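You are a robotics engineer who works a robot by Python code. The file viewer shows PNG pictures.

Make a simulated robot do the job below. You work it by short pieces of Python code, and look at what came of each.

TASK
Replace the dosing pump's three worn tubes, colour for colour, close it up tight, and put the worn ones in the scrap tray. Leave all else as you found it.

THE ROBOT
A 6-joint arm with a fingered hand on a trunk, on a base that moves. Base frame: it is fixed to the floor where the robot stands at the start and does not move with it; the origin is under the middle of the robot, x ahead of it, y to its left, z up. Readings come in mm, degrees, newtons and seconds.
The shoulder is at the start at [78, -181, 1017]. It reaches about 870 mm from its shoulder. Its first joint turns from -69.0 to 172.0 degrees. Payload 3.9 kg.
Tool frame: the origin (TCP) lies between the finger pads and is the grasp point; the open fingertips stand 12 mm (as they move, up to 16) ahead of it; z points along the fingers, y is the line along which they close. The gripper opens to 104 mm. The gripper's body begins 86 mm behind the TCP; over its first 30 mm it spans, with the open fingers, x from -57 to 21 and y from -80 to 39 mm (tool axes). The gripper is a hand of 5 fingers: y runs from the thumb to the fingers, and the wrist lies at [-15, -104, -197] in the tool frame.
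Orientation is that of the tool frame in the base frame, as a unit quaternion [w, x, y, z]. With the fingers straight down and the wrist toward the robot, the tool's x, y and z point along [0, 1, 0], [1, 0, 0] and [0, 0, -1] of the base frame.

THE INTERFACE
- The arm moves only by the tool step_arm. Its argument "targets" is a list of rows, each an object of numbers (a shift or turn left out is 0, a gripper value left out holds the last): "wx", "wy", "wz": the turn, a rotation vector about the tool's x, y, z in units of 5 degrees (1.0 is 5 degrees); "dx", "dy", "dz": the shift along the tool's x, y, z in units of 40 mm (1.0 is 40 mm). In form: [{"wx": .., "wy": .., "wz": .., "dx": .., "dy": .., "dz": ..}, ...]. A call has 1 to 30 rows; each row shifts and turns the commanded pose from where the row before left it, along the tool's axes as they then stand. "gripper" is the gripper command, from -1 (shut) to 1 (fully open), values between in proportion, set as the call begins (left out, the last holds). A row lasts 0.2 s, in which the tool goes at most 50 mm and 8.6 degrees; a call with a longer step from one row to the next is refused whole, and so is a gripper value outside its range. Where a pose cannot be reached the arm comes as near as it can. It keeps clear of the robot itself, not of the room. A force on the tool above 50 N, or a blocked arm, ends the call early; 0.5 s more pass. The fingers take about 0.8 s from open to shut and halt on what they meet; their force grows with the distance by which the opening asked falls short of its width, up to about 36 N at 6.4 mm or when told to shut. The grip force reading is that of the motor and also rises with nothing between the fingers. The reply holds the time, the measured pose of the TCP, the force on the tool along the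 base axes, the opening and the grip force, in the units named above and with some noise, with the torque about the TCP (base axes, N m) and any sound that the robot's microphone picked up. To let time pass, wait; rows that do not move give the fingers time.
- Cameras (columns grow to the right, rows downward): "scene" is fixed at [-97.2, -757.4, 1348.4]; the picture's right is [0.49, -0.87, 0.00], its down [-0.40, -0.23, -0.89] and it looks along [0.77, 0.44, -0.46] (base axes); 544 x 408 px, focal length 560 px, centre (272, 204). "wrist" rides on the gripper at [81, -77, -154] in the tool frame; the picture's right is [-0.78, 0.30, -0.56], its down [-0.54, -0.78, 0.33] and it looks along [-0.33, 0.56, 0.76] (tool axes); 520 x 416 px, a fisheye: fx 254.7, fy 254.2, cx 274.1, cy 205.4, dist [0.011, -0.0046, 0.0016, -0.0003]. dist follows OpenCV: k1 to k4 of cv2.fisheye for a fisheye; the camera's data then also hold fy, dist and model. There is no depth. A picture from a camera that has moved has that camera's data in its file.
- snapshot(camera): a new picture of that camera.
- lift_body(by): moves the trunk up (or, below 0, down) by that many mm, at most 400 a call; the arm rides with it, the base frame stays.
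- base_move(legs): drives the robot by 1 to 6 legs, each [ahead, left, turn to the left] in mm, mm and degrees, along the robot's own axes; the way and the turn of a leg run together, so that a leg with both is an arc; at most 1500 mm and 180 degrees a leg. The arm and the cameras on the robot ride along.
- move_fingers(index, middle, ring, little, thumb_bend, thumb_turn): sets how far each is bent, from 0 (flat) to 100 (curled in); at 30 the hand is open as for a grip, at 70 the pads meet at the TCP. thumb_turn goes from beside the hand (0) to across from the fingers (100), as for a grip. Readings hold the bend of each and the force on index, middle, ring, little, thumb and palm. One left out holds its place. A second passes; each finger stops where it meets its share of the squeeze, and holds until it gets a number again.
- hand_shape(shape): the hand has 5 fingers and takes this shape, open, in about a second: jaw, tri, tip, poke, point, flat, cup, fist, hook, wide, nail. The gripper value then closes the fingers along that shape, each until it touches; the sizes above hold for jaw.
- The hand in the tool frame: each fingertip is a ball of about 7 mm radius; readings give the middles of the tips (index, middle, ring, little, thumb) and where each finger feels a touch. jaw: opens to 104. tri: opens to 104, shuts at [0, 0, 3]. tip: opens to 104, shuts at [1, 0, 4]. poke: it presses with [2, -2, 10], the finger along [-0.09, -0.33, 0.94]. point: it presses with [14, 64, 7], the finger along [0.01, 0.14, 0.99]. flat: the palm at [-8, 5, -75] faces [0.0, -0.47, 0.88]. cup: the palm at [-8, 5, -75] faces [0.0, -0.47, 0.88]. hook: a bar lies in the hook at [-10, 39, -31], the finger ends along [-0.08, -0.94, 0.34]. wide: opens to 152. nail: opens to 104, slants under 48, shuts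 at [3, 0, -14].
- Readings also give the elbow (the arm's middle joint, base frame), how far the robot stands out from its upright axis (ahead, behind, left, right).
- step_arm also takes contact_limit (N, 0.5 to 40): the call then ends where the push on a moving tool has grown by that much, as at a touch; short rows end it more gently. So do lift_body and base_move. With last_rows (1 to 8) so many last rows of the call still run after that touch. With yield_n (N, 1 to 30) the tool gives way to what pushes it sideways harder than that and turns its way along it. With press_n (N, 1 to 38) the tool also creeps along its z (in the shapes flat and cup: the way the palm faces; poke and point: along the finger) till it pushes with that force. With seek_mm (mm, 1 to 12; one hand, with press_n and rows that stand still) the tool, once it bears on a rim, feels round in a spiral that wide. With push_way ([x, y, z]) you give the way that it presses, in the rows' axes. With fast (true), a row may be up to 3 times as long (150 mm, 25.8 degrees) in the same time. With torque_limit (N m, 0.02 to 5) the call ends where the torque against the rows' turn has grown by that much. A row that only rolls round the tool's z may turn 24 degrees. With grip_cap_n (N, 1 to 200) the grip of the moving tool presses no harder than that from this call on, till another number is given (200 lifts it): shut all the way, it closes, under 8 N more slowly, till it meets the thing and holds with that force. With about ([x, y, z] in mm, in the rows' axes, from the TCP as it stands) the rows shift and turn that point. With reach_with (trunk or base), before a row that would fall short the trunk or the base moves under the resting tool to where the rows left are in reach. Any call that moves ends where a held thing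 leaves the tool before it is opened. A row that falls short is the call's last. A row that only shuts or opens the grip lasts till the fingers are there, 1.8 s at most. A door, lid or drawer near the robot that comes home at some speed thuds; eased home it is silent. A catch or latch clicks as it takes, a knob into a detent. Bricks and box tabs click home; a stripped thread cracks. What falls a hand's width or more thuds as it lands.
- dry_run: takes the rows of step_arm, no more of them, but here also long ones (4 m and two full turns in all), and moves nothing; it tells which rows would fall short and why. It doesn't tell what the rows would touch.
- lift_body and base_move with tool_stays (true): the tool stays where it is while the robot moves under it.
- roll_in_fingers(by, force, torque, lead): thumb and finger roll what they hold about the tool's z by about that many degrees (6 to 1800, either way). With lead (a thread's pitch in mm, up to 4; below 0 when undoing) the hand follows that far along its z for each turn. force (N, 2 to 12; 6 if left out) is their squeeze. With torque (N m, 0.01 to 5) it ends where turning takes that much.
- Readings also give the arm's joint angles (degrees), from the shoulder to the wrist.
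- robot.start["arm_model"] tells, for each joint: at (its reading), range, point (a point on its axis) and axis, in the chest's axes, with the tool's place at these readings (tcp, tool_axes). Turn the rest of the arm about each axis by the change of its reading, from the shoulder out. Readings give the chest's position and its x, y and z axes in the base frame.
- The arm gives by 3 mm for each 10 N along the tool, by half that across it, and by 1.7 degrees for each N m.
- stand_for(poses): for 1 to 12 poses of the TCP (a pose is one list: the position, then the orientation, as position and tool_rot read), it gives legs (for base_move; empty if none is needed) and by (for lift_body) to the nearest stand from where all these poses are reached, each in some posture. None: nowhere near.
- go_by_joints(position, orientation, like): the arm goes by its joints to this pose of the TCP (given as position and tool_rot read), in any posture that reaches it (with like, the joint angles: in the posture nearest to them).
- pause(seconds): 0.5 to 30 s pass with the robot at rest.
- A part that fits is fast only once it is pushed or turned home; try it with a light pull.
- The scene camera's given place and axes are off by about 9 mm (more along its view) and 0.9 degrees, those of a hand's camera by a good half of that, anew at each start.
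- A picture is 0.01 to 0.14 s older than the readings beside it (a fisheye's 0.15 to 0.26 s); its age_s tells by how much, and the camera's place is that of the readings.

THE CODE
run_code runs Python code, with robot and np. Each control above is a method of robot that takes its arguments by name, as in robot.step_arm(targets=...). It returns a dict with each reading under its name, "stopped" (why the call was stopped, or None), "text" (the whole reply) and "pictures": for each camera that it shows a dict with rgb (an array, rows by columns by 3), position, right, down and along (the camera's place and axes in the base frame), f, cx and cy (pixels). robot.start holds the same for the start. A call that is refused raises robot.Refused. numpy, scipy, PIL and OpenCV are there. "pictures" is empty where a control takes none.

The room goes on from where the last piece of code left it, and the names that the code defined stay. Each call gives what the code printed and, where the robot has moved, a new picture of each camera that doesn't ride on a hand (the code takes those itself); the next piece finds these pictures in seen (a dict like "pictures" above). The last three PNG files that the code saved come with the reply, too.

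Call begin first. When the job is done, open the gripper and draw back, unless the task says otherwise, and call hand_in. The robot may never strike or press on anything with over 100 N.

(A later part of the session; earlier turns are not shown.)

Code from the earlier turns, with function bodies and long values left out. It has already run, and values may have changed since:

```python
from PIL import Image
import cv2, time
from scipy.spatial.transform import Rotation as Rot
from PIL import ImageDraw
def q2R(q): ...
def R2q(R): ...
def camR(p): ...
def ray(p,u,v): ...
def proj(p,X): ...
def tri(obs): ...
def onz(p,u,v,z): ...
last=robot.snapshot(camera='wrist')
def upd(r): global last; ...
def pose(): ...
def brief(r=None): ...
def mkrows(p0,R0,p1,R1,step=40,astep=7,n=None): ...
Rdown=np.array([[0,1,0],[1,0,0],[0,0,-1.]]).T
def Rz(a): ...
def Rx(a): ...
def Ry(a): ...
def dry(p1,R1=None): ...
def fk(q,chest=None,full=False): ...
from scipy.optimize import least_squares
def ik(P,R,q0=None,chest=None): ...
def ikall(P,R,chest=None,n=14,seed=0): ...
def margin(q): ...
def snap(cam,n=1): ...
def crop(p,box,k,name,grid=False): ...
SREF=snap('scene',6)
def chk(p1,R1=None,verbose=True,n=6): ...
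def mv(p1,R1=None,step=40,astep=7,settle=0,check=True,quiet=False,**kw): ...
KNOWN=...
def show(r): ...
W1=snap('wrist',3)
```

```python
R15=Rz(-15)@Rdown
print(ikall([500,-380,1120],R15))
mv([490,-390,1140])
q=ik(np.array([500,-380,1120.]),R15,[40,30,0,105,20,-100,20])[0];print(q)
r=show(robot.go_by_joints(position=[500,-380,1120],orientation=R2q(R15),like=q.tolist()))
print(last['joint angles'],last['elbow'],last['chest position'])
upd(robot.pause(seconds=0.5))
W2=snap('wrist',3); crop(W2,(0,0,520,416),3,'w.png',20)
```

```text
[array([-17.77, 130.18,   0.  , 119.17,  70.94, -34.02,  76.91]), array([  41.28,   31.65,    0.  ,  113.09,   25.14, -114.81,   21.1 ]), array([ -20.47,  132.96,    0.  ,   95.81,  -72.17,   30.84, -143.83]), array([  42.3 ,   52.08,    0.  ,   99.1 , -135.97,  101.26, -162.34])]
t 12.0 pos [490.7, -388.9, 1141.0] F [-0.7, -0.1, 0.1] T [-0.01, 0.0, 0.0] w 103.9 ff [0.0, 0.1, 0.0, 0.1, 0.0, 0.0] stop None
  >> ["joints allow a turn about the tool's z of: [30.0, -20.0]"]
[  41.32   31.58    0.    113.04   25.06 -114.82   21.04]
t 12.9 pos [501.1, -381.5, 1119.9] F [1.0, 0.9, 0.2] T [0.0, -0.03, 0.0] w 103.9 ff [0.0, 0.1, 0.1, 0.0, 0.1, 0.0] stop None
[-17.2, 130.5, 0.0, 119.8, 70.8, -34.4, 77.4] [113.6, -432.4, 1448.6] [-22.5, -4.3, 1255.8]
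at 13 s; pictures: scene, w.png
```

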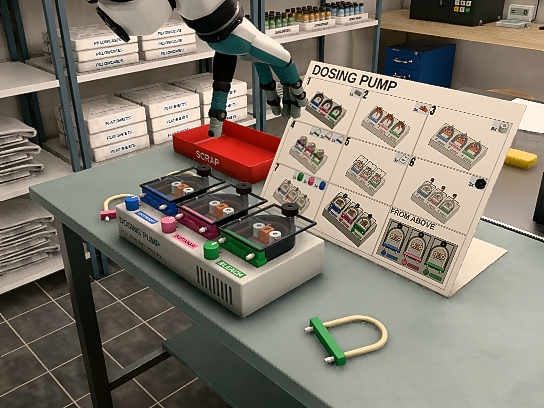

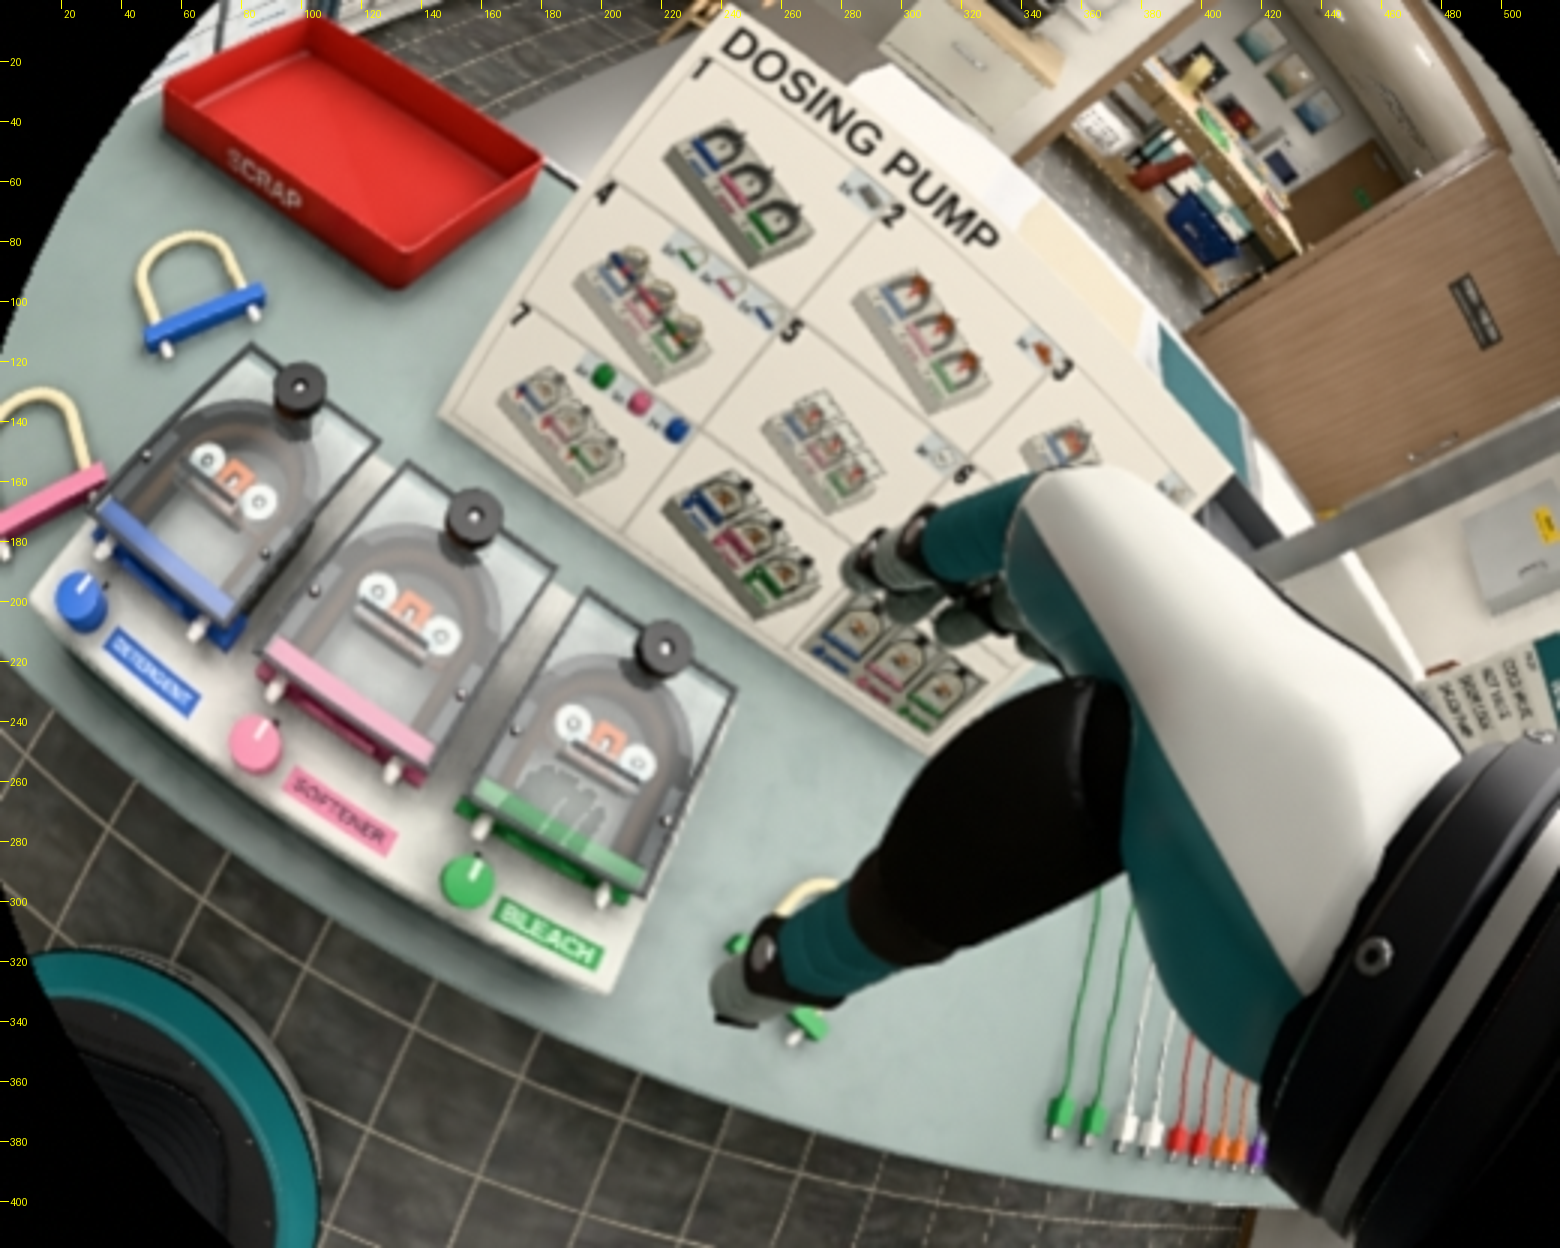

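```python
P=[480,-450,1040]
print(ikall(P,R15))
q=ik(np.array(P,float),R15,[30,40,0,105,30,-90,20])[0];print(q)
r=show(robot.go_by_joints(position=P,orientation=R2q(R15),like=q.tolist()))
print(last['joint angles'],last['elbow'],last['chest position'])
upd(robot.pause(seconds=0.5))
W3=snap('wrist',3); crop(W3,(0,0,520,416),3,'w.png',20)
```

```text
[array([-20.76, 108.37,   0.  , 114.5 ,  58.37, -39.46,  66.81]), array([ 19.  ,  54.62,   0.  , 112.42,  42.42, -87.94,  30.75]), array([ -24.23,  117.27,    0.  ,   91.57,  -83.82,   29.26, -148.69]), array([  21.66,   67.58,    0.  ,   93.48, -122.45,   76.14, -162.36])]
[ 19.    54.62   0.   112.42  42.42 -87.94  30.75]
t 16.9 pos [480.9, -449.7, 1039.9] F [0.2, -0.7, -0.7] T [0.02, 0.02, -0.03] w 103.9 ff [0.1, 0.0, 0.0, 0.0, 0.1, 0.0] stop None
[19.3, 54.6, 0.0, 113.5, 42.1, -89.1, 31.5] [104.2, -449.4, 1081.0] [-21.9, -4.1, 1255.6]
at 17 s; pictures: scene, w.png
```

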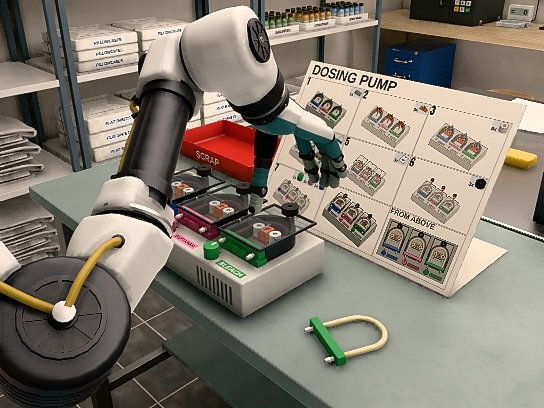

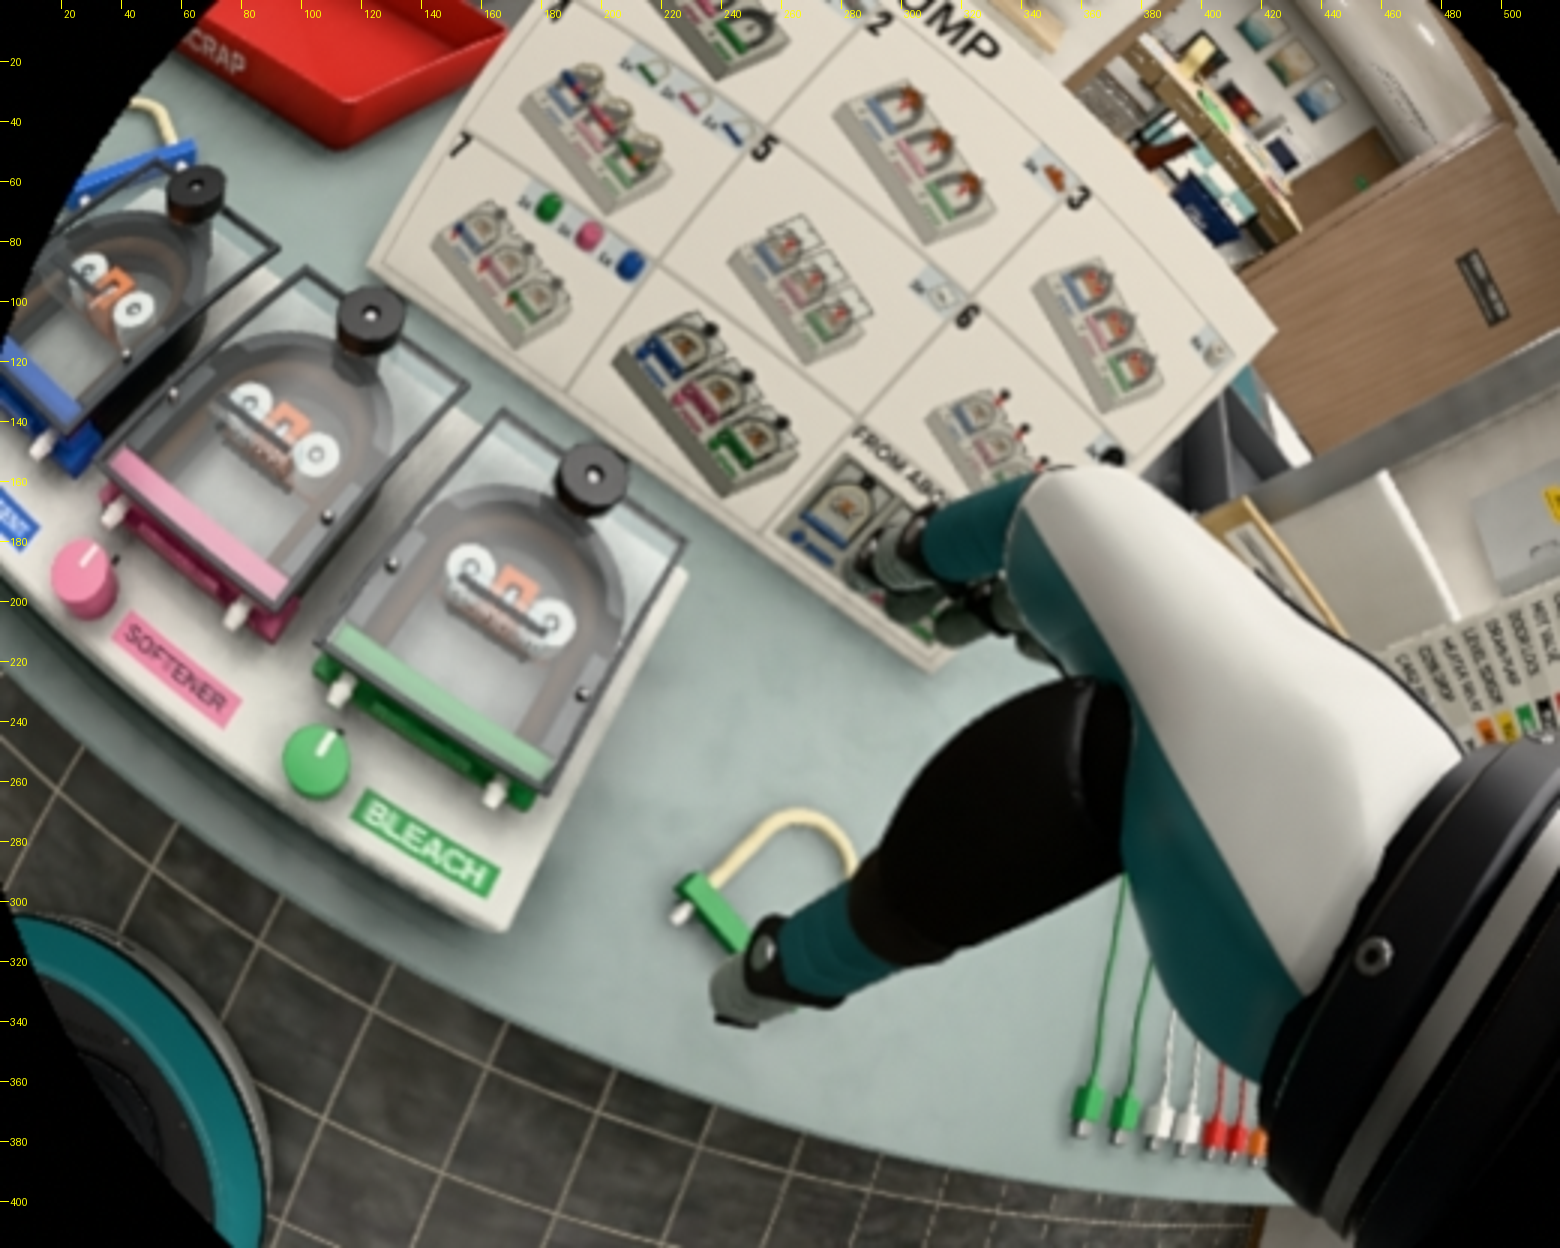

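```python
VIEWS=[W1,W2,W3]
def look(P,R,n=2):
    mv(P,R,quiet=True); upd(robot.pause(seconds=0.6)); w=snap('wrist',n); VIEWS.append(w); return w
def tilt(yaw,ax=0,ay=0): return Rz(yaw)@Rdown@Rx(ax)@Ry(ay)
cands=[([540,-470,990],tilt(-15)),([580,-420,1000],tilt(20)),([560,-430,1010],tilt(45)),([560,-340,1010],tilt(0,0,20)),([590,-300,1000],tilt(-15)),([600,-250,1010],tilt(20,-15,0)),([620,-200,1000],tilt(-10)),([560,-330,1020],tilt(-40,-15,0)),([560,-400,1000],tilt(-15,-25,0))]
q=np.array(last['joint angles'])
for P,R in cands:
    q,e=ik(np.array(P,float),R,q); print(P,q.round(0),round(e,1),round(margin(q)),fk(q,full=True)[2][3].round(0), (np.array(P)+R@np.array([81,-77,-154])).round(0),R[:,2])
```

```text
[540, -470, 990] [ 30.  39.   0.  93.  29. -85.  15.] 0.0 30 [ 166. -388. 1042.] [ 487. -372. 1144.] [ 0.  0. -1.]
[580, -420, 1000] [ 43.  34.   0.  81.  46. -89. -22.] 0.0 26 [ 220. -365. 1068.] [ 480. -370. 1154.] [ 0.  0. -1.]
[560, -430, 1010] [ 49.  37.   0.  71.  60. -98. -48.] 0.0 17 [ 231. -381. 1100.] [ 448. -427. 1164.] [ 0.  0. -1.]
[560, -340, 1010] [ 33.  34.   0.  97.  49. -88.  16.] 0.0 27 [ 186. -366. 1037.] [ 483. -317. 1182.] [ 0.    0.34 -0.94]
[590, -300, 1000] [ 39.   7.   0.  93.  -1. -95.  12.] 0.0 20 [ 242. -224. 1015.] [ 537. -202. 1154.] [ 0.  0. -1.]
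[600, -250, 1010] [ 33.  15.   0. 102.  30. -82. -12.] 0.0 33 [ 208. -266.  997.] [ 465. -213. 1139.] [ 0.24  0.09 -0.97]
[620, -200, 1000] [ 44.  -7.   0.  85. -13. -91.   8.] 0.0 16 [ 259. -142. 1032.] [ 558. -107. 1154.] [ 0.  0. -1.]
[560, -330, 1020] [ 31.   2.   0. 101. -29. -87.  29.] 0.0 25 [ 206. -192.  983.] [ 525. -195. 1149.] [ 0.2  -0.17 -0.97]
[560, -400, 1000] [ 15.  30.   0. 109.   8. -63.  25.] 0.0 35 [ 113. -346.  983.] [ 451. -287. 1107.] [ 0.41 -0.11 -0.91]
at 17 s; pictures: none, as the robot has not moved
```

```python
for P,R in cands: look(P,R); brief()
ims=[Image.fromarray(w['rgb']) for w in VIEWS[3:]]
M=Image.new('RGB',(1560,1248))
for i,im in enumerate(ims): M.paste(im,((i%3)*520,(i//3)*416))
M.save('m.png')
crop(VIEWS[-1],(40,100,300,360),5,'a.png',20)
```

```text
>> ["joints allow a turn about the tool's z of: [120.0, -80.0]"]
t 19.2 pos [539.2, -470.3, 990.1] F [-0.4, -1.1, -0.6] T [0.0, 0.04, 0.0] w 103.9 ff [0.0, 0.0, 0.0, 0.0, 0.0, 0.0] stop None
  >> ["joints allow a turn about the tool's z of: [150.0, -50.0]"]
t 21.2 pos [578.6, -419.3, 1001.7] F [1.1, -0.4, -0.1] T [-0.02, 0.0, -0.03] w 103.9 ff [0.0, 0.0, 0.0, 0.0, 0.0, 0.0] stop None
  >> ["joints allow a turn about the tool's z of: [180.0, -30.0]"]
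t 23.4 pos [561.2, -431.5, 1007.1] F [-0.4, 0.8, -0.9] T [0.0, -0.02, 0.01] w 103.9 ff [0.0, 0.0, 0.0, 0.0, 0.1, 0.0] stop None
  >> ["joints allow a turn about the tool's z of: [70.0, -80.0]"]
t 25.7 pos [559.3, -339.4, 1011.5] F [0.1, -0.1, 0.4] T [0.02, 0.0, -0.01] w 103.9 ff [0.0, 0.0, 0.1, 0.0, 0.0, 0.0] stop None
  >> ["joints allow a turn about the tool's z of: [90.0, -110.0]"]
t 28.2 pos [589.5, -298.7, 999.2] F [-0.1, 0.6, -0.1] T [0.03, 0.01, 0.0] w 103.9 ff [0.0, 0.0, 0.1, 0.1, 0.0, 0.1] stop None
  >> ["joints allow a turn about the tool's z of: [130.0, -80.0]"]
t 31.1 pos [603.0, -248.2, 1010.8] F [-0.1, -0.1, 0.8] T [0.04, 0.02, 0.0] w 103.9 ff [0.1, 0.0, 0.0, 0.1, 0.1, 0.0] stop None
  >> ["joints allow a turn about the tool's z of: [100.0, -100.0]"]
t 33.2 pos [619.0, -202.1, 1000.6] F [0.3, 0.1, 0.4] T [-0.02, 0.01, -0.02] w 103.9 ff [0.1, 0.0, 0.0, 0.0, 0.0, 0.0] stop None
  >> ["joints allow a turn about the tool's z of: [70.0, -120.0]"]
t 35.2 pos [558.7, -330.4, 1018.4] F [-0.9, 0.5, 0.4] T [-0.02, 0.0, -0.01] w 103.9 ff [0.0, 0.1, 0.0, 0.0, 0.1, 0.0] stop None
  >> ["joints allow a turn about the tool's z of: [110.0, -120.0]"]
t 37.1 pos [560.2, -401.1, 1001.5] F [0.9, 0.0, -0.1] T [0.02, 0.02, -0.01] w 103.9 ff [0.1, 0.0, 0.0, 0.0, 0.0, 0.0] stop None
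at 37 s; pictures: scene, m.png, a.png
```

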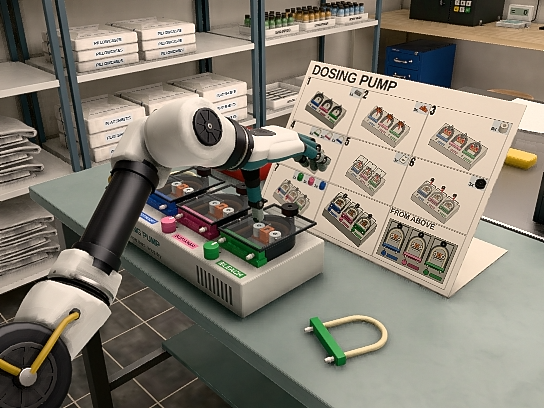

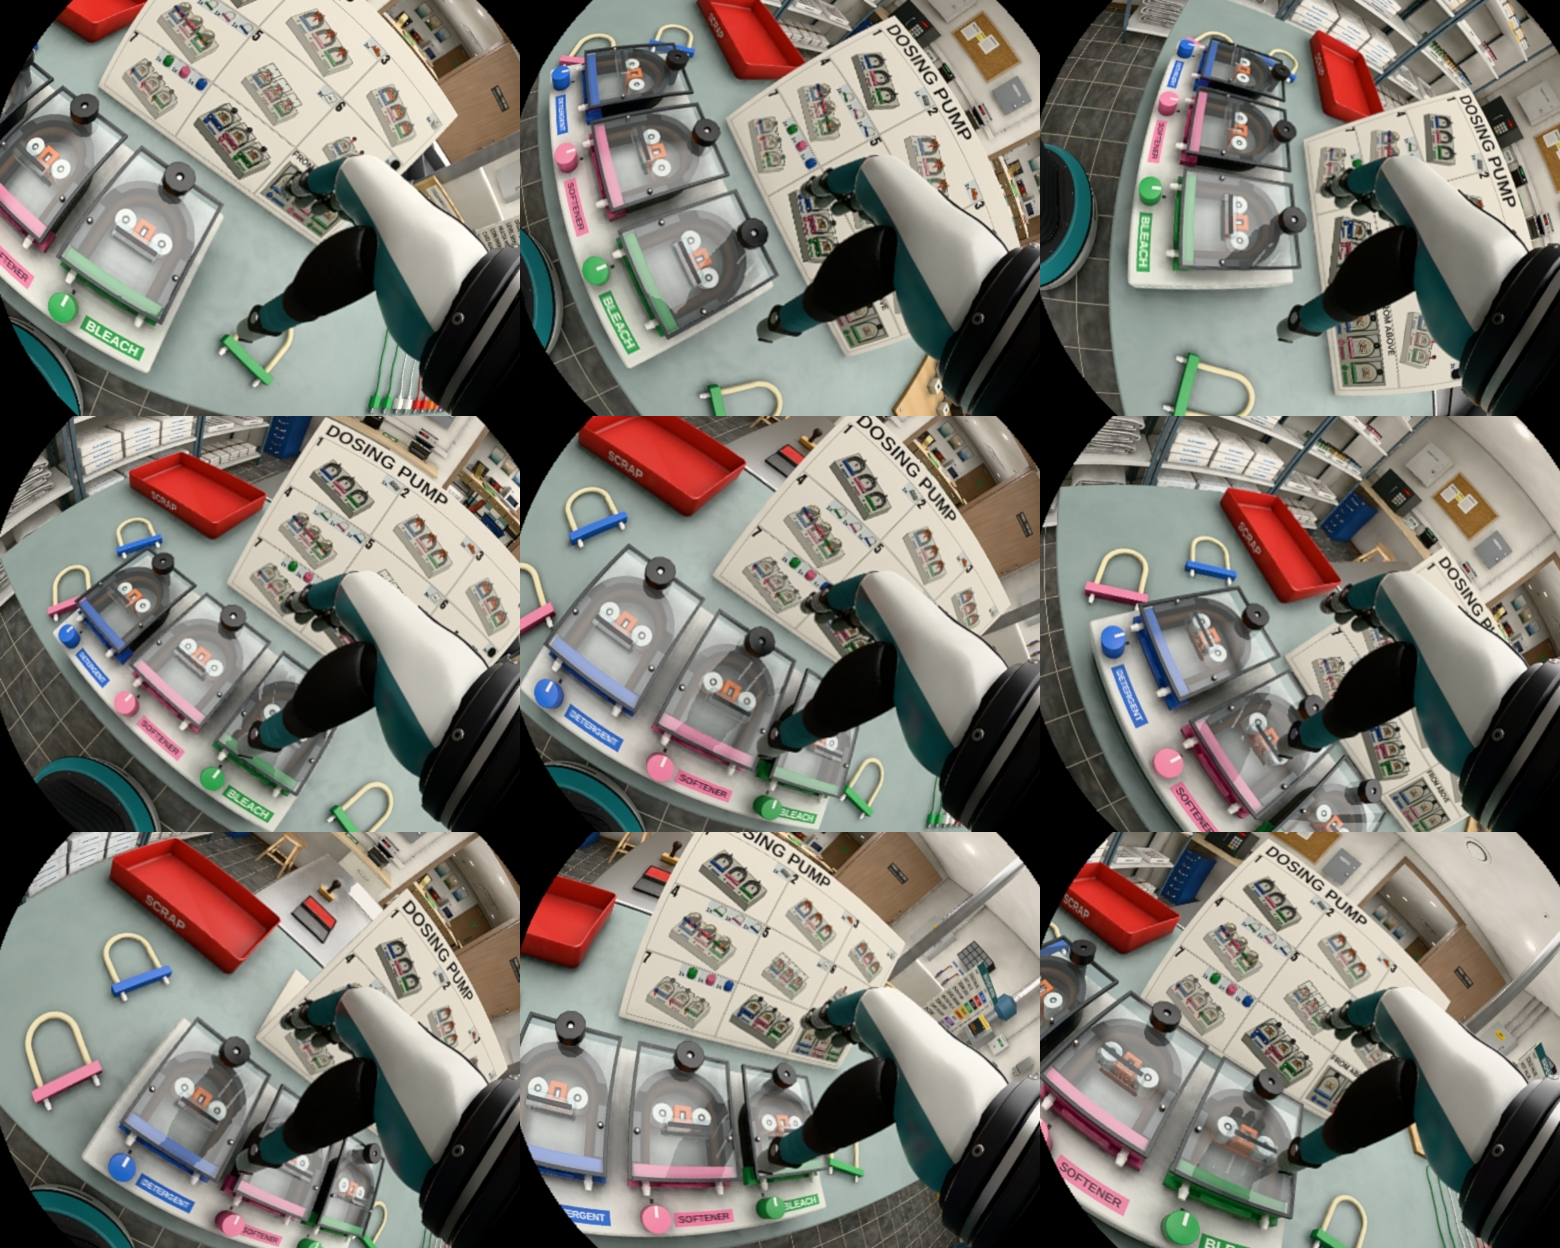

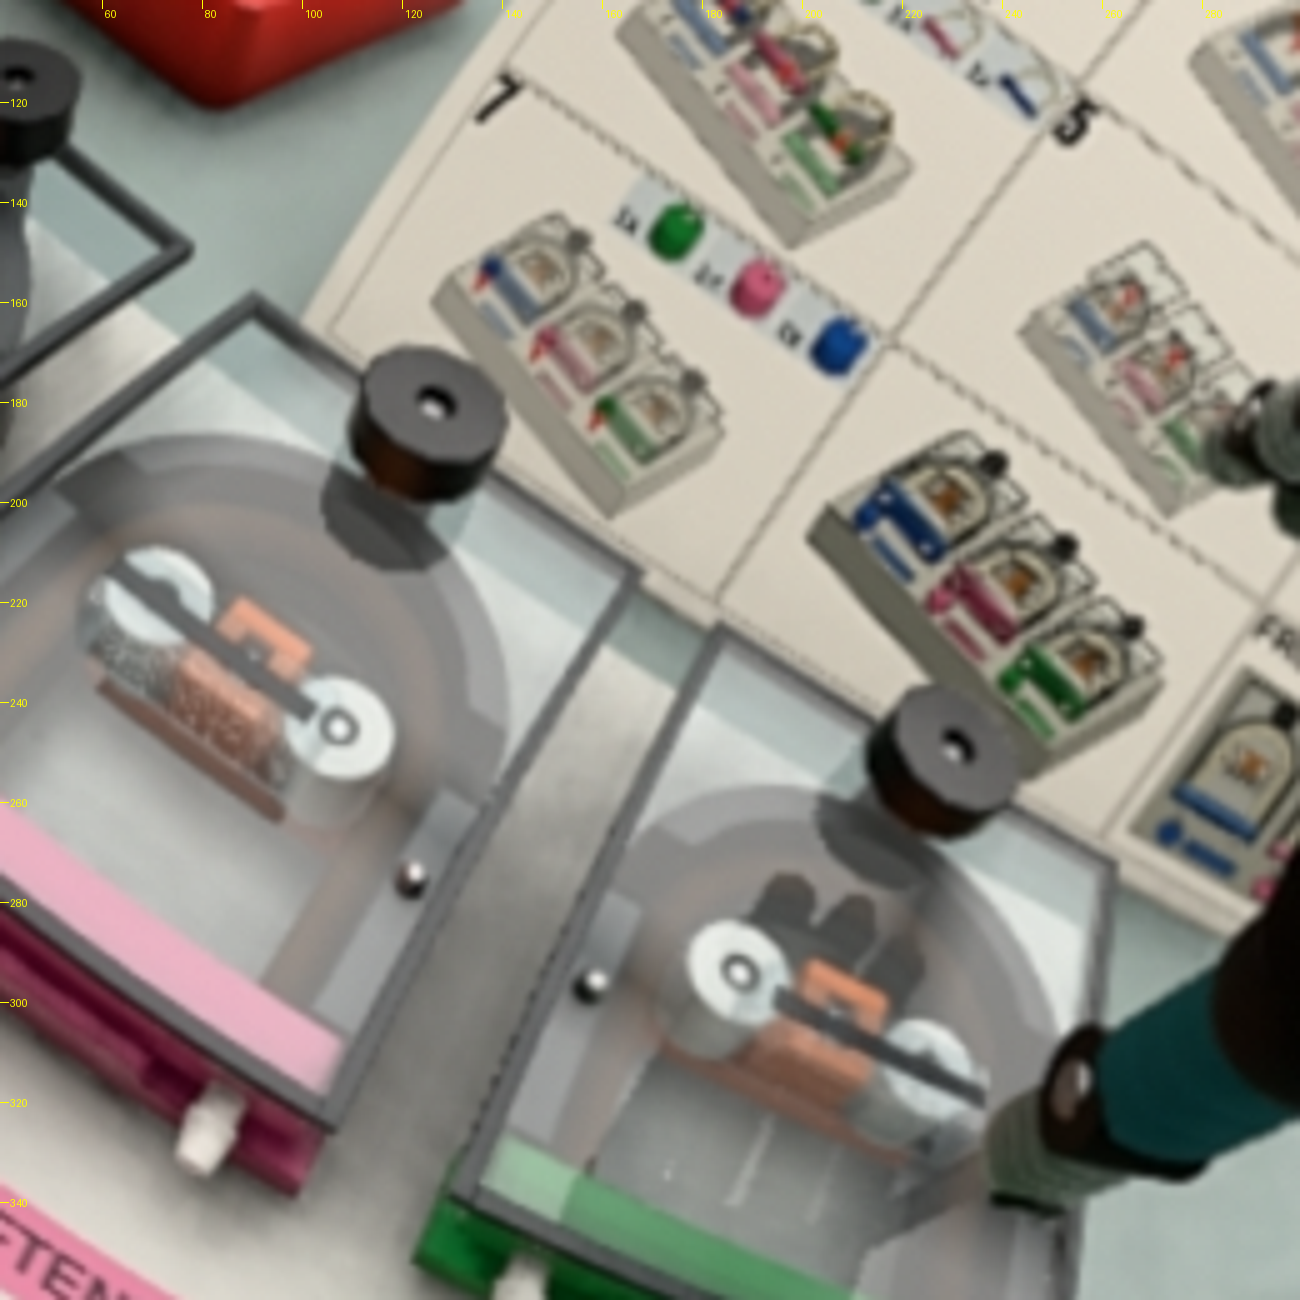

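```python
KNOWN.add("joints allow a turn about the tool's z of")
st=np.array([w['rgb'].astype(float) for w in VIEWS]); sd=st.std(0).mean(2)
mask=np.full((416,520),255,np.uint8)
cv2.fillPoly(mask,[np.array([[275,170],[340,148],[380,148],[520,235],[520,416],[410,416],[365,305],[300,335],[230,350],[228,310],[285,255],[335,222],[285,212]])],0)
dark=(st.mean(0).mean(2)<12).astype(np.uint8); mask[cv2.dilate(dark,np.ones((13,13)))>0]=0
sift=cv2.SIFT_create(contrastThreshold=0.02)
def feats(w):
    g=cv2.cvtColor(w['rgb'],cv2.COLOR_RGB2GRAY); g=cv2.resize(g,None,fx=2,fy=2,interpolation=cv2.INTER_CUBIC)
    k,d=sift.detectAndCompute(g,cv2.resize(mask,None,fx=2,fy=2,interpolation=cv2.INTER_NEAREST))
    return np.array([[(x.pt[0]-0.25+.5)/2-.5,(x.pt[1]-0.25+.5)/2-.5] for x in k]),d,np.array([x.size/2 for x in k])
FE=[feats(w) for w in VIEWS]; print([len(f[0]) for f in FE])
bf=cv2.BFMatcher(); par={}
def find(a):
    while par.setdefault(a,a)!=a: a=par[a]
    return a
for i in range(len(VIEWS)):
  for j in range(i+1,len(VIEWS)):
    for m,n in bf.knnMatch(FE[i][1],FE[j][1],k=2):
        if m.distance<0.7*n.distance and FE[i][2][m.queryIdx]<12:
            a=FE[i][0][m.queryIdx];b=FE[j][0][m.trainIdx]
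            X,e=tri([(VIEWS[i],*a),(VIEWS[j],*b)])
            if np.linalg.norm(proj(VIEWS[i],X)-a)<5 and np.linalg.norm(proj(VIEWS[j],X)-b)<5:
                par[find((i,m.queryIdx))]=find((j,m.trainIdx))
T={}
for a in list(par): T.setdefault(find(a),[]).append(a)
tracks=[t for t in T.values() if len(t)>=4 and len(set(a[0] for a in t))==len(t)]
X0=np.array([tri([(VIEWS[i],*FE[i][0][k]) for i,k in t])[0] for t in tracks])
ok=[n for n in range(len(tracks)) if np.linalg.norm(X0[n]-[600,-350,900])<600]
tracks=[tracks[n] for n in ok];X0=X0[ok]
print(len(tracks),sum(map(len,tracks)))
w=VIEWS[4];P,R=w['tcp'];print(R.T@(w['position']-P),R.T@camR(w))
```

```text
[2849, 3174, 2864, 2640, 2770, 3059, 3205, 2394, 2737, 2034, 3199, 2735]
640 3651
[  80.57  -76.73 -154.18] [[-0.78 -0.53 -0.33]
 [ 0.29 -0.78  0.56]
 [-0.56  0.33  0.76]]
at 37 s; pictures: none, as the robot has not moved
```

```python
from scipy.sparse import lil_matrix
def corr(w,h,dv=None):
    w2=dict(w); Rc=camR(w)
    U,_,Vt=np.linalg.svd(Rc);Rc=U@Vt
    pos=np.array(w['position'])+Rc@h[:3]; Rn=Rc@Rot.from_rotvec(np.radians(h[3:6])).as_matrix()
    if dv is not None:
        pos=pos+dv[:3]; Rn=Rot.from_rotvec(np.radians(dv[3:])).as_matrix()@Rn
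    w2['position']=pos;w2['right'],w2['down'],w2['along']=Rn.T
    return w2
def bundle(tracks,X0):
    nv=len(VIEWS);obs=[[] for _ in range(nv)]
    for n,t in enumerate(tracks):
        for i,k in t: obs[i].append((n,*FE[i][0][k]))
    obs=[np.array(o).reshape(-1,3) for o in obs]
    def f(x):
        h=x[:6];dv=x[6:6+6*nv].reshape(nv,6);X=x[6+6*nv:].reshape(-1,3);res=[]
        for i in range(nv):
            res.append(((proj(corr(VIEWS[i],h,dv[i]),X[obs[i][:,0].astype(int)])-obs[i][:,1:])/0.4).ravel())
        res.append((dv/np.array([.5,.5,.5,.12,.12,.12])).ravel()); res.append(h/np.array([5,5,5,.6,.6,.6]))
        return np.concatenate(res)
    x0=np.r_[np.zeros(6+6*nv),X0.ravel()];m=len(f(x0));S=lil_matrix((m,len(x0)),dtype=int);r=0
    for i in range(nv):
        for o in obs[i]:
            n=int(o[0]);S[r:r+2,:6]=1;S[r:r+2,6+6*i:12+6*i]=1;S[r:r+2,6+6*nv+3*n:9+6*nv+3*n]=1;r+=2
    for k in range(6*nv): S[r+k,6+k]=1
    for k in range(6): S[r+6*nv+k,k]=1
    from scipy.optimize._numdiff import approx_derivative,group_columns
    g=group_columns(S);x=x0.copy()
    for it in range(12):
        res=f(x);J=approx_derivative(f,x,method='2-point',abs_step=1e-4,sparsity=(S,g)).toarray()
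        wt=np.ones(m);wt[:r]=1/np.sqrt(1+(res[:r]/1.5)**2)
        Jw=J*wt[:,None];H=Jw.T@Jw+1e-6*np.eye(len(x));x=x-np.linalg.solve(H,Jw.T@(res*wt))
    print('median px',np.median(np.abs(f(x)[:r]))*.4,'sd h',np.sqrt(np.diag(np.linalg.inv(H))[:6]))
    return x[:6],x[6:6+6*nv].reshape(nv,6),x[6+6*nv:].reshape(-1,3)
HE,DV,XB=bundle(tracks,X0); print(HE);print(DV)
```

```text
median px 0.10295414827166383 sd h [0.59 0.57 0.73 0.09 0.08 0.09]
[-1.77  2.02  4.22  0.22  0.34  0.36]
[[-0.59 -0.13  1.21  0.   -0.07  0.07]
 [-0.16  0.15  0.    0.01  0.02  0.07]
 [-0.42 -0.05  0.66  0.03 -0.05  0.  ]
 [-0.02 -0.06  0.5   0.01  0.11  0.05]
 [ 0.96  0.   -0.43  0.02 -0.06  0.06]
 [ 0.18  0.3  -0.23  0.05 -0.01 -0.  ]
 [-0.36 -0.7   0.64  0.05 -0.01 -0.06]
 [ 0.2   0.58  0.05 -0.08 -0.04 -0.05]
 [ 0.08  0.27 -0.48 -0.03 -0.12  0.  ]
 [-0.64 -0.18 -0.59  0.01  0.17 -0.06]
 [ 0.53 -1.46 -0.78  0.01  0.03 -0.04]
 [ 0.24  1.29 -0.54  0.09  0.03 -0.07]]
at 37 s; pictures: none, as the robot has not moved
```

```python
CV=[corr(w,HE,DV[i]) for i,w in enumerate(VIEWS)]
def wsnap(n=2,wait=0.5):
    if wait: upd(robot.pause(seconds=wait))
    return corr(snap('wrist',n),HE)
def refine(X,views,half=4,z_rng=6):
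    pass
A={'nutG':[(0,741,667),(1,665,648),(2,594,476)],'nutP':[(0,486,490),(1,474,516),(2,370,316)],'nutB':[(0,256,321),(1,300,386),(2,196,187)],
'pinGL':[(0,546,784),(1,517,731),(2,392,565)],'pinGR':[(0,747,896),(1,667,820),(2,583,694)],'pinPL':[(0,267,592),(1,314,591),(2,173,394)],'pinPR':[(0,468,735),(1,461,694),(2,327,518)],
'cGbl':[(0,635,590),(1,586,591),(2,503,410)],'cGbr':[(0,828,718),(1,737,690),(2,686,541)],'pump':[(0,676,1111),(1,609,993),(2,507,931)]}
for k,v in A.items(): print(k,tri([(CV[i],(a+.5)/3-.5,(b+.5)/3-.5) for i,a,b in v]))
```

```text
nutG (array([ 593.46, -394.69,  949.93]), [0.3, 0.3, 0.5])
nutP (array([ 624.24, -288.91,  951.74]), [0.1, 0.1, 0.0])
nutB (array([ 655.79, -184.02,  952.71]), [0.6, 0.4, 0.2])
pinGL (array([ 536.56, -335.56,  940.52]), [0.2, 0.3, 0.1])
pinGR (array([ 514.05, -412.97,  938.96]), [0.3, 0.4, 0.1])
pinPL (array([ 568.21, -230.85,  941.51]), [0.3, 0.4, 0.2])
pinPR (array([ 545.45, -307.45,  939.42]), [0.1, 0.2, 0.2])
cGbl (array([ 614.16, -352.85,  939.29]), [0.3, 0.6, 0.6])
cGbr (array([ 588.59, -440.69,  938.79]), [0.3, 0.4, 0.1])
pump (array([ 429.23, -407.7 ,  907.79]), [0.5, 0.5, 0.2])
at 37 s; pictures: none, as the robot has not moved
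```

```python
YAW=-16.45; ORG=np.array([593.3,-394.6,0])
def PF(u,v,z): return ORG+Rz(YAW)@np.array([u,v,0.])+np.array([0,0,z])
def toPF(X): return Rz(YAW).T@(np.asarray(X,float)-ORG)
def ortho(w,z,ur,vr,s=6,grid=10,name=None,marks=(),gain=1):
    us=np.arange(ur[1],ur[0],-1/s);vs=np.arange(vr[1],vr[0],-1/s)
    U,V=np.meshgrid(us,vs,indexing='ij')
    X=np.stack([U,V,np.zeros_like(U)],-1)@Rz(YAW).T+ORG+[0,0,z]
    uv=proj(w,X).astype(np.float32)
    a=cv2.remap(w['rgb'],uv[...,0],uv[...,1],cv2.INTER_CUBIC)
    if gain!=1: a=(255*(a/255.)**(1/gain)).astype(np.uint8)
    im=Image.fromarray(a); d=ImageDraw.Draw(im)
    if grid:
        for u in range(int(np.ceil(ur[0]/grid))*grid,int(ur[1]),grid):
            y=(ur[1]-u)*s; d.line([0,y,8,y],fill=(255,255,0)); d.text((10,y-5),str(u),fill=(255,255,0))
            for v in range(int(np.ceil(vr[0]/grid))*grid,int(vr[1]),grid):
                x=(vr[1]-v)*s; d.line([x-1,y,x+1,y],fill=(255,255,0)); d.line([x,y-1,x,y+1],fill=(255,255,0))
        for v in range(int(np.ceil(vr[0]/grid))*grid,int(vr[1]),grid):
            x=(vr[1]-v)*s; d.line([x,0,x,8],fill=(255,255,0)); d.text((x-8,9),str(v),fill=(255,255,0))
    for u,v in marks:
        x=(vr[1]-v)*s;y=(ur[1]-u)*s; d.line([x-7,y,x+7,y],fill=(255,0,0)); d.line([x,y-7,x,y+7],fill=(255,0,0))
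    if name: im.save(name)
    return im
def montage(ims,name,cols=None):
    cols=cols or len(ims);w=max(i.width for i in ims);h=max(i.height for i in ims)
    M=Image.new('RGB',(w*cols,h*((len(ims)+cols-1)//cols)))
    for i,im in enumerate(ims): M.paste(im,((i%cols)*w,(i//cols)*h))
    M.save(name)
montage([ortho(CV[i],939,(-150,25),(-60,60),4.3) for i in (3,4,5,2,11,0)],'m.png',3)
for i in (3,4,5,2,11,0): print(toPF(CV[i]['position']))
```

```text
[-108.31   -9.16 1139.83]
[-114.65   -9.41 1150.8 ]
[-128.24  -73.22 1157.31]
[-170.32   -6.5  1189.99]
[-164.17   63.51 1103.45]
[-133.97   75.06 1180.64]
at 37 s; pictures: m.png
```

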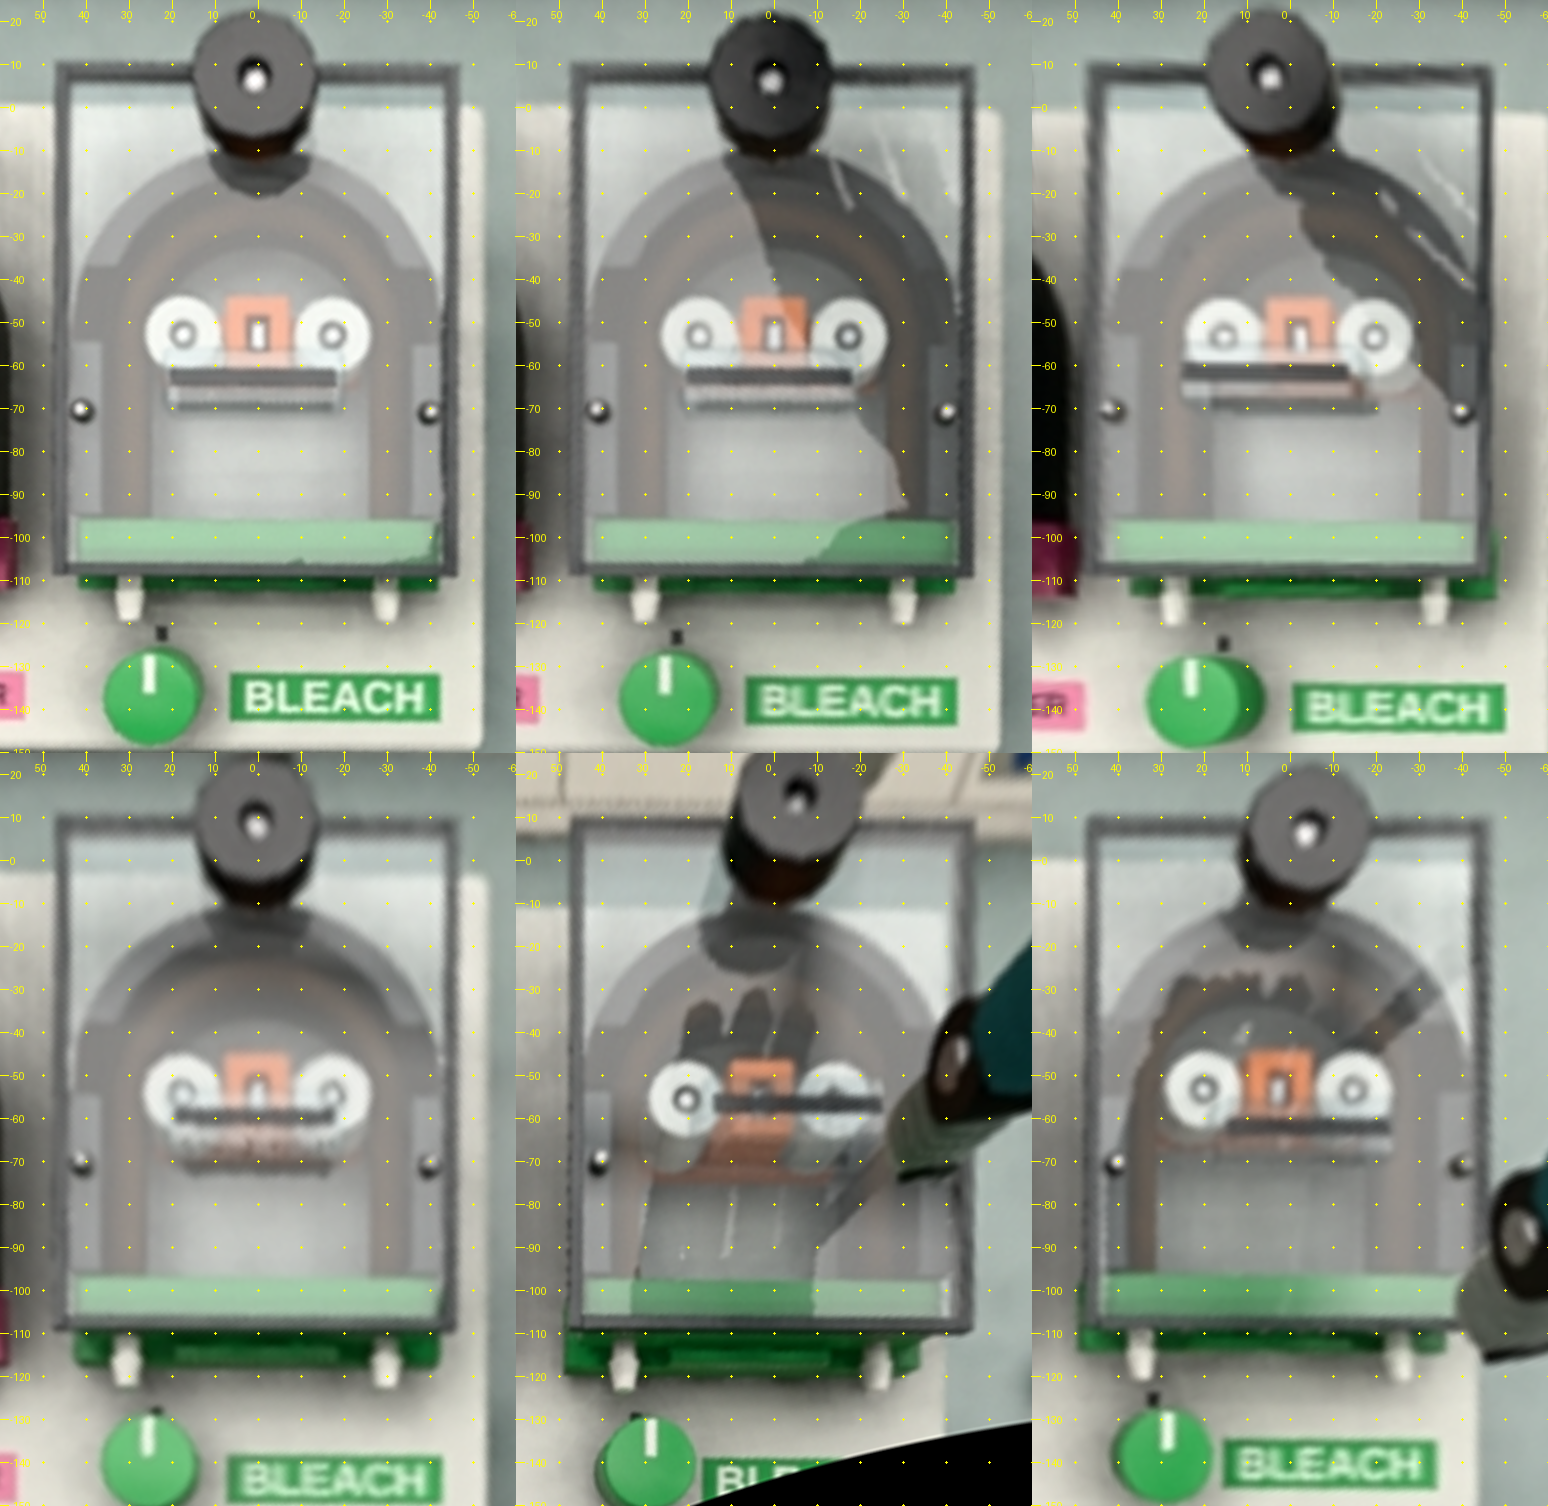

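```python
# scene camera from hand-picked common points
SP=[('nutG',(593.4,-394.6,952.5),(90+1201/6,150+337/6)),('nutP',(624.4,-289.1,953.2),(90+922/6,150+212/6)),('nutB',(655.6,-183.7,954),(90+683/6,150+105/6)),('pumpc',(429.2,-407.7,907.8),(90+912/6,150+808/6)),('cGbr',(588.6,-440.7,938.8),(90+1360/6,150+437/6)),('cGbl',(614.2,-352.9,939.3),(90+1110/6,150+322/6))]
C={'card_bl':[(0,439,373),(1,438,412),(2,367,264)],'card_tr':[(0,1366,457),(1,1236,474),(2,1278,329)],'card_br':[(1,926,755),(2,933,672)],'trayA':[(0,566,93),(1,544,160)],'tubeG_barb':[(0,803,1053),(2,679,917)]}
CP={}
for k,v in C.items(): CP[k],e=tri([(CV[i],(a+.5)/3-.5,(b+.5)/3-.5) for i,a,b in v]); print(k,CP[k],toPF(CP[k]),e)
SP+=[('tr',CP['card_tr'],(260+1335/5,50+277/5)),('br',CP['card_br'],(260+944/5,50+1240/5))]
Xs=np.array([s[1] for s in SP]);Us=np.array([s[2] for s in SP])-.5
s=least_squares(lambda h:np.r_[(proj(corr(SREF,h),Xs)-Us).ravel()/.5,h/np.array([7,7,12,.8,.8,.8])],np.zeros(6));HS=s.x;print(HS,s.fun[:-6]*.5)
SC=corr(SREF,HS)
pb=tri([(SC,90+917/6-.5,150+1003/6-.5)]+[(CV[2],507/3,931/3)]); o,d=ray(SC,90+917/6-.5,150+1003/6-.5); t=np.dot(np.array([429.2,-407.7])-o[:2],d[:2])/np.dot(d[:2],d[:2]); print('pump foot',o+t*d)
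ims=[ortho(CV[i],858,(-170,10),(-260,-100),4) for i in (3,5,0)]+[ortho(CV[i],858,(-170,130),(290,480),2.4) for i in (9,8,7)]
montage(ims,'m.png',3)
for i in (3,5,0,9,8,7): print(toPF(CV[i]['position']))
```

```text
card_bl [ 738.54 -244.23  854.86] [ 96.71 185.34 854.86] [0.6, 0.5, 0.3]
card_tr [ 757.4  -686.95 1114.63] [ 240.17 -233.91 1114.63] [1.3, 1.8, 0.8]
card_br [ 616.9  -641.75  856.42] [  92.62 -230.36  856.42] [1.9, 1.9]
trayA [ 982.07 -224.06  888.46] [324.57 273.65 888.46] [0.5, 0.5]
tubeG_barb [ 448.93 -496.73  853.94] [-109.54 -138.84  853.94] [0.4, 0.4]
[-4.02 14.63  5.49  1.49  0.1  -0.05] [ 0.9   0.69  0.42  0.45 -0.04  0.1   0.07  0.55 -0.36 -0.07 -0.79  0.05  1.49 -0.15 -1.76 -1.44]
pump foot [ 429.14 -407.61  854.99]
[-108.31   -9.16 1139.83]
[-128.24  -73.22 1157.31]
[-133.97   75.06 1180.64]
[-115.26  262.39 1148.84]
[-169.98  138.68 1135.77]
[-108.18  169.87 1149.07]
at 37 s; pictures: m.png
```

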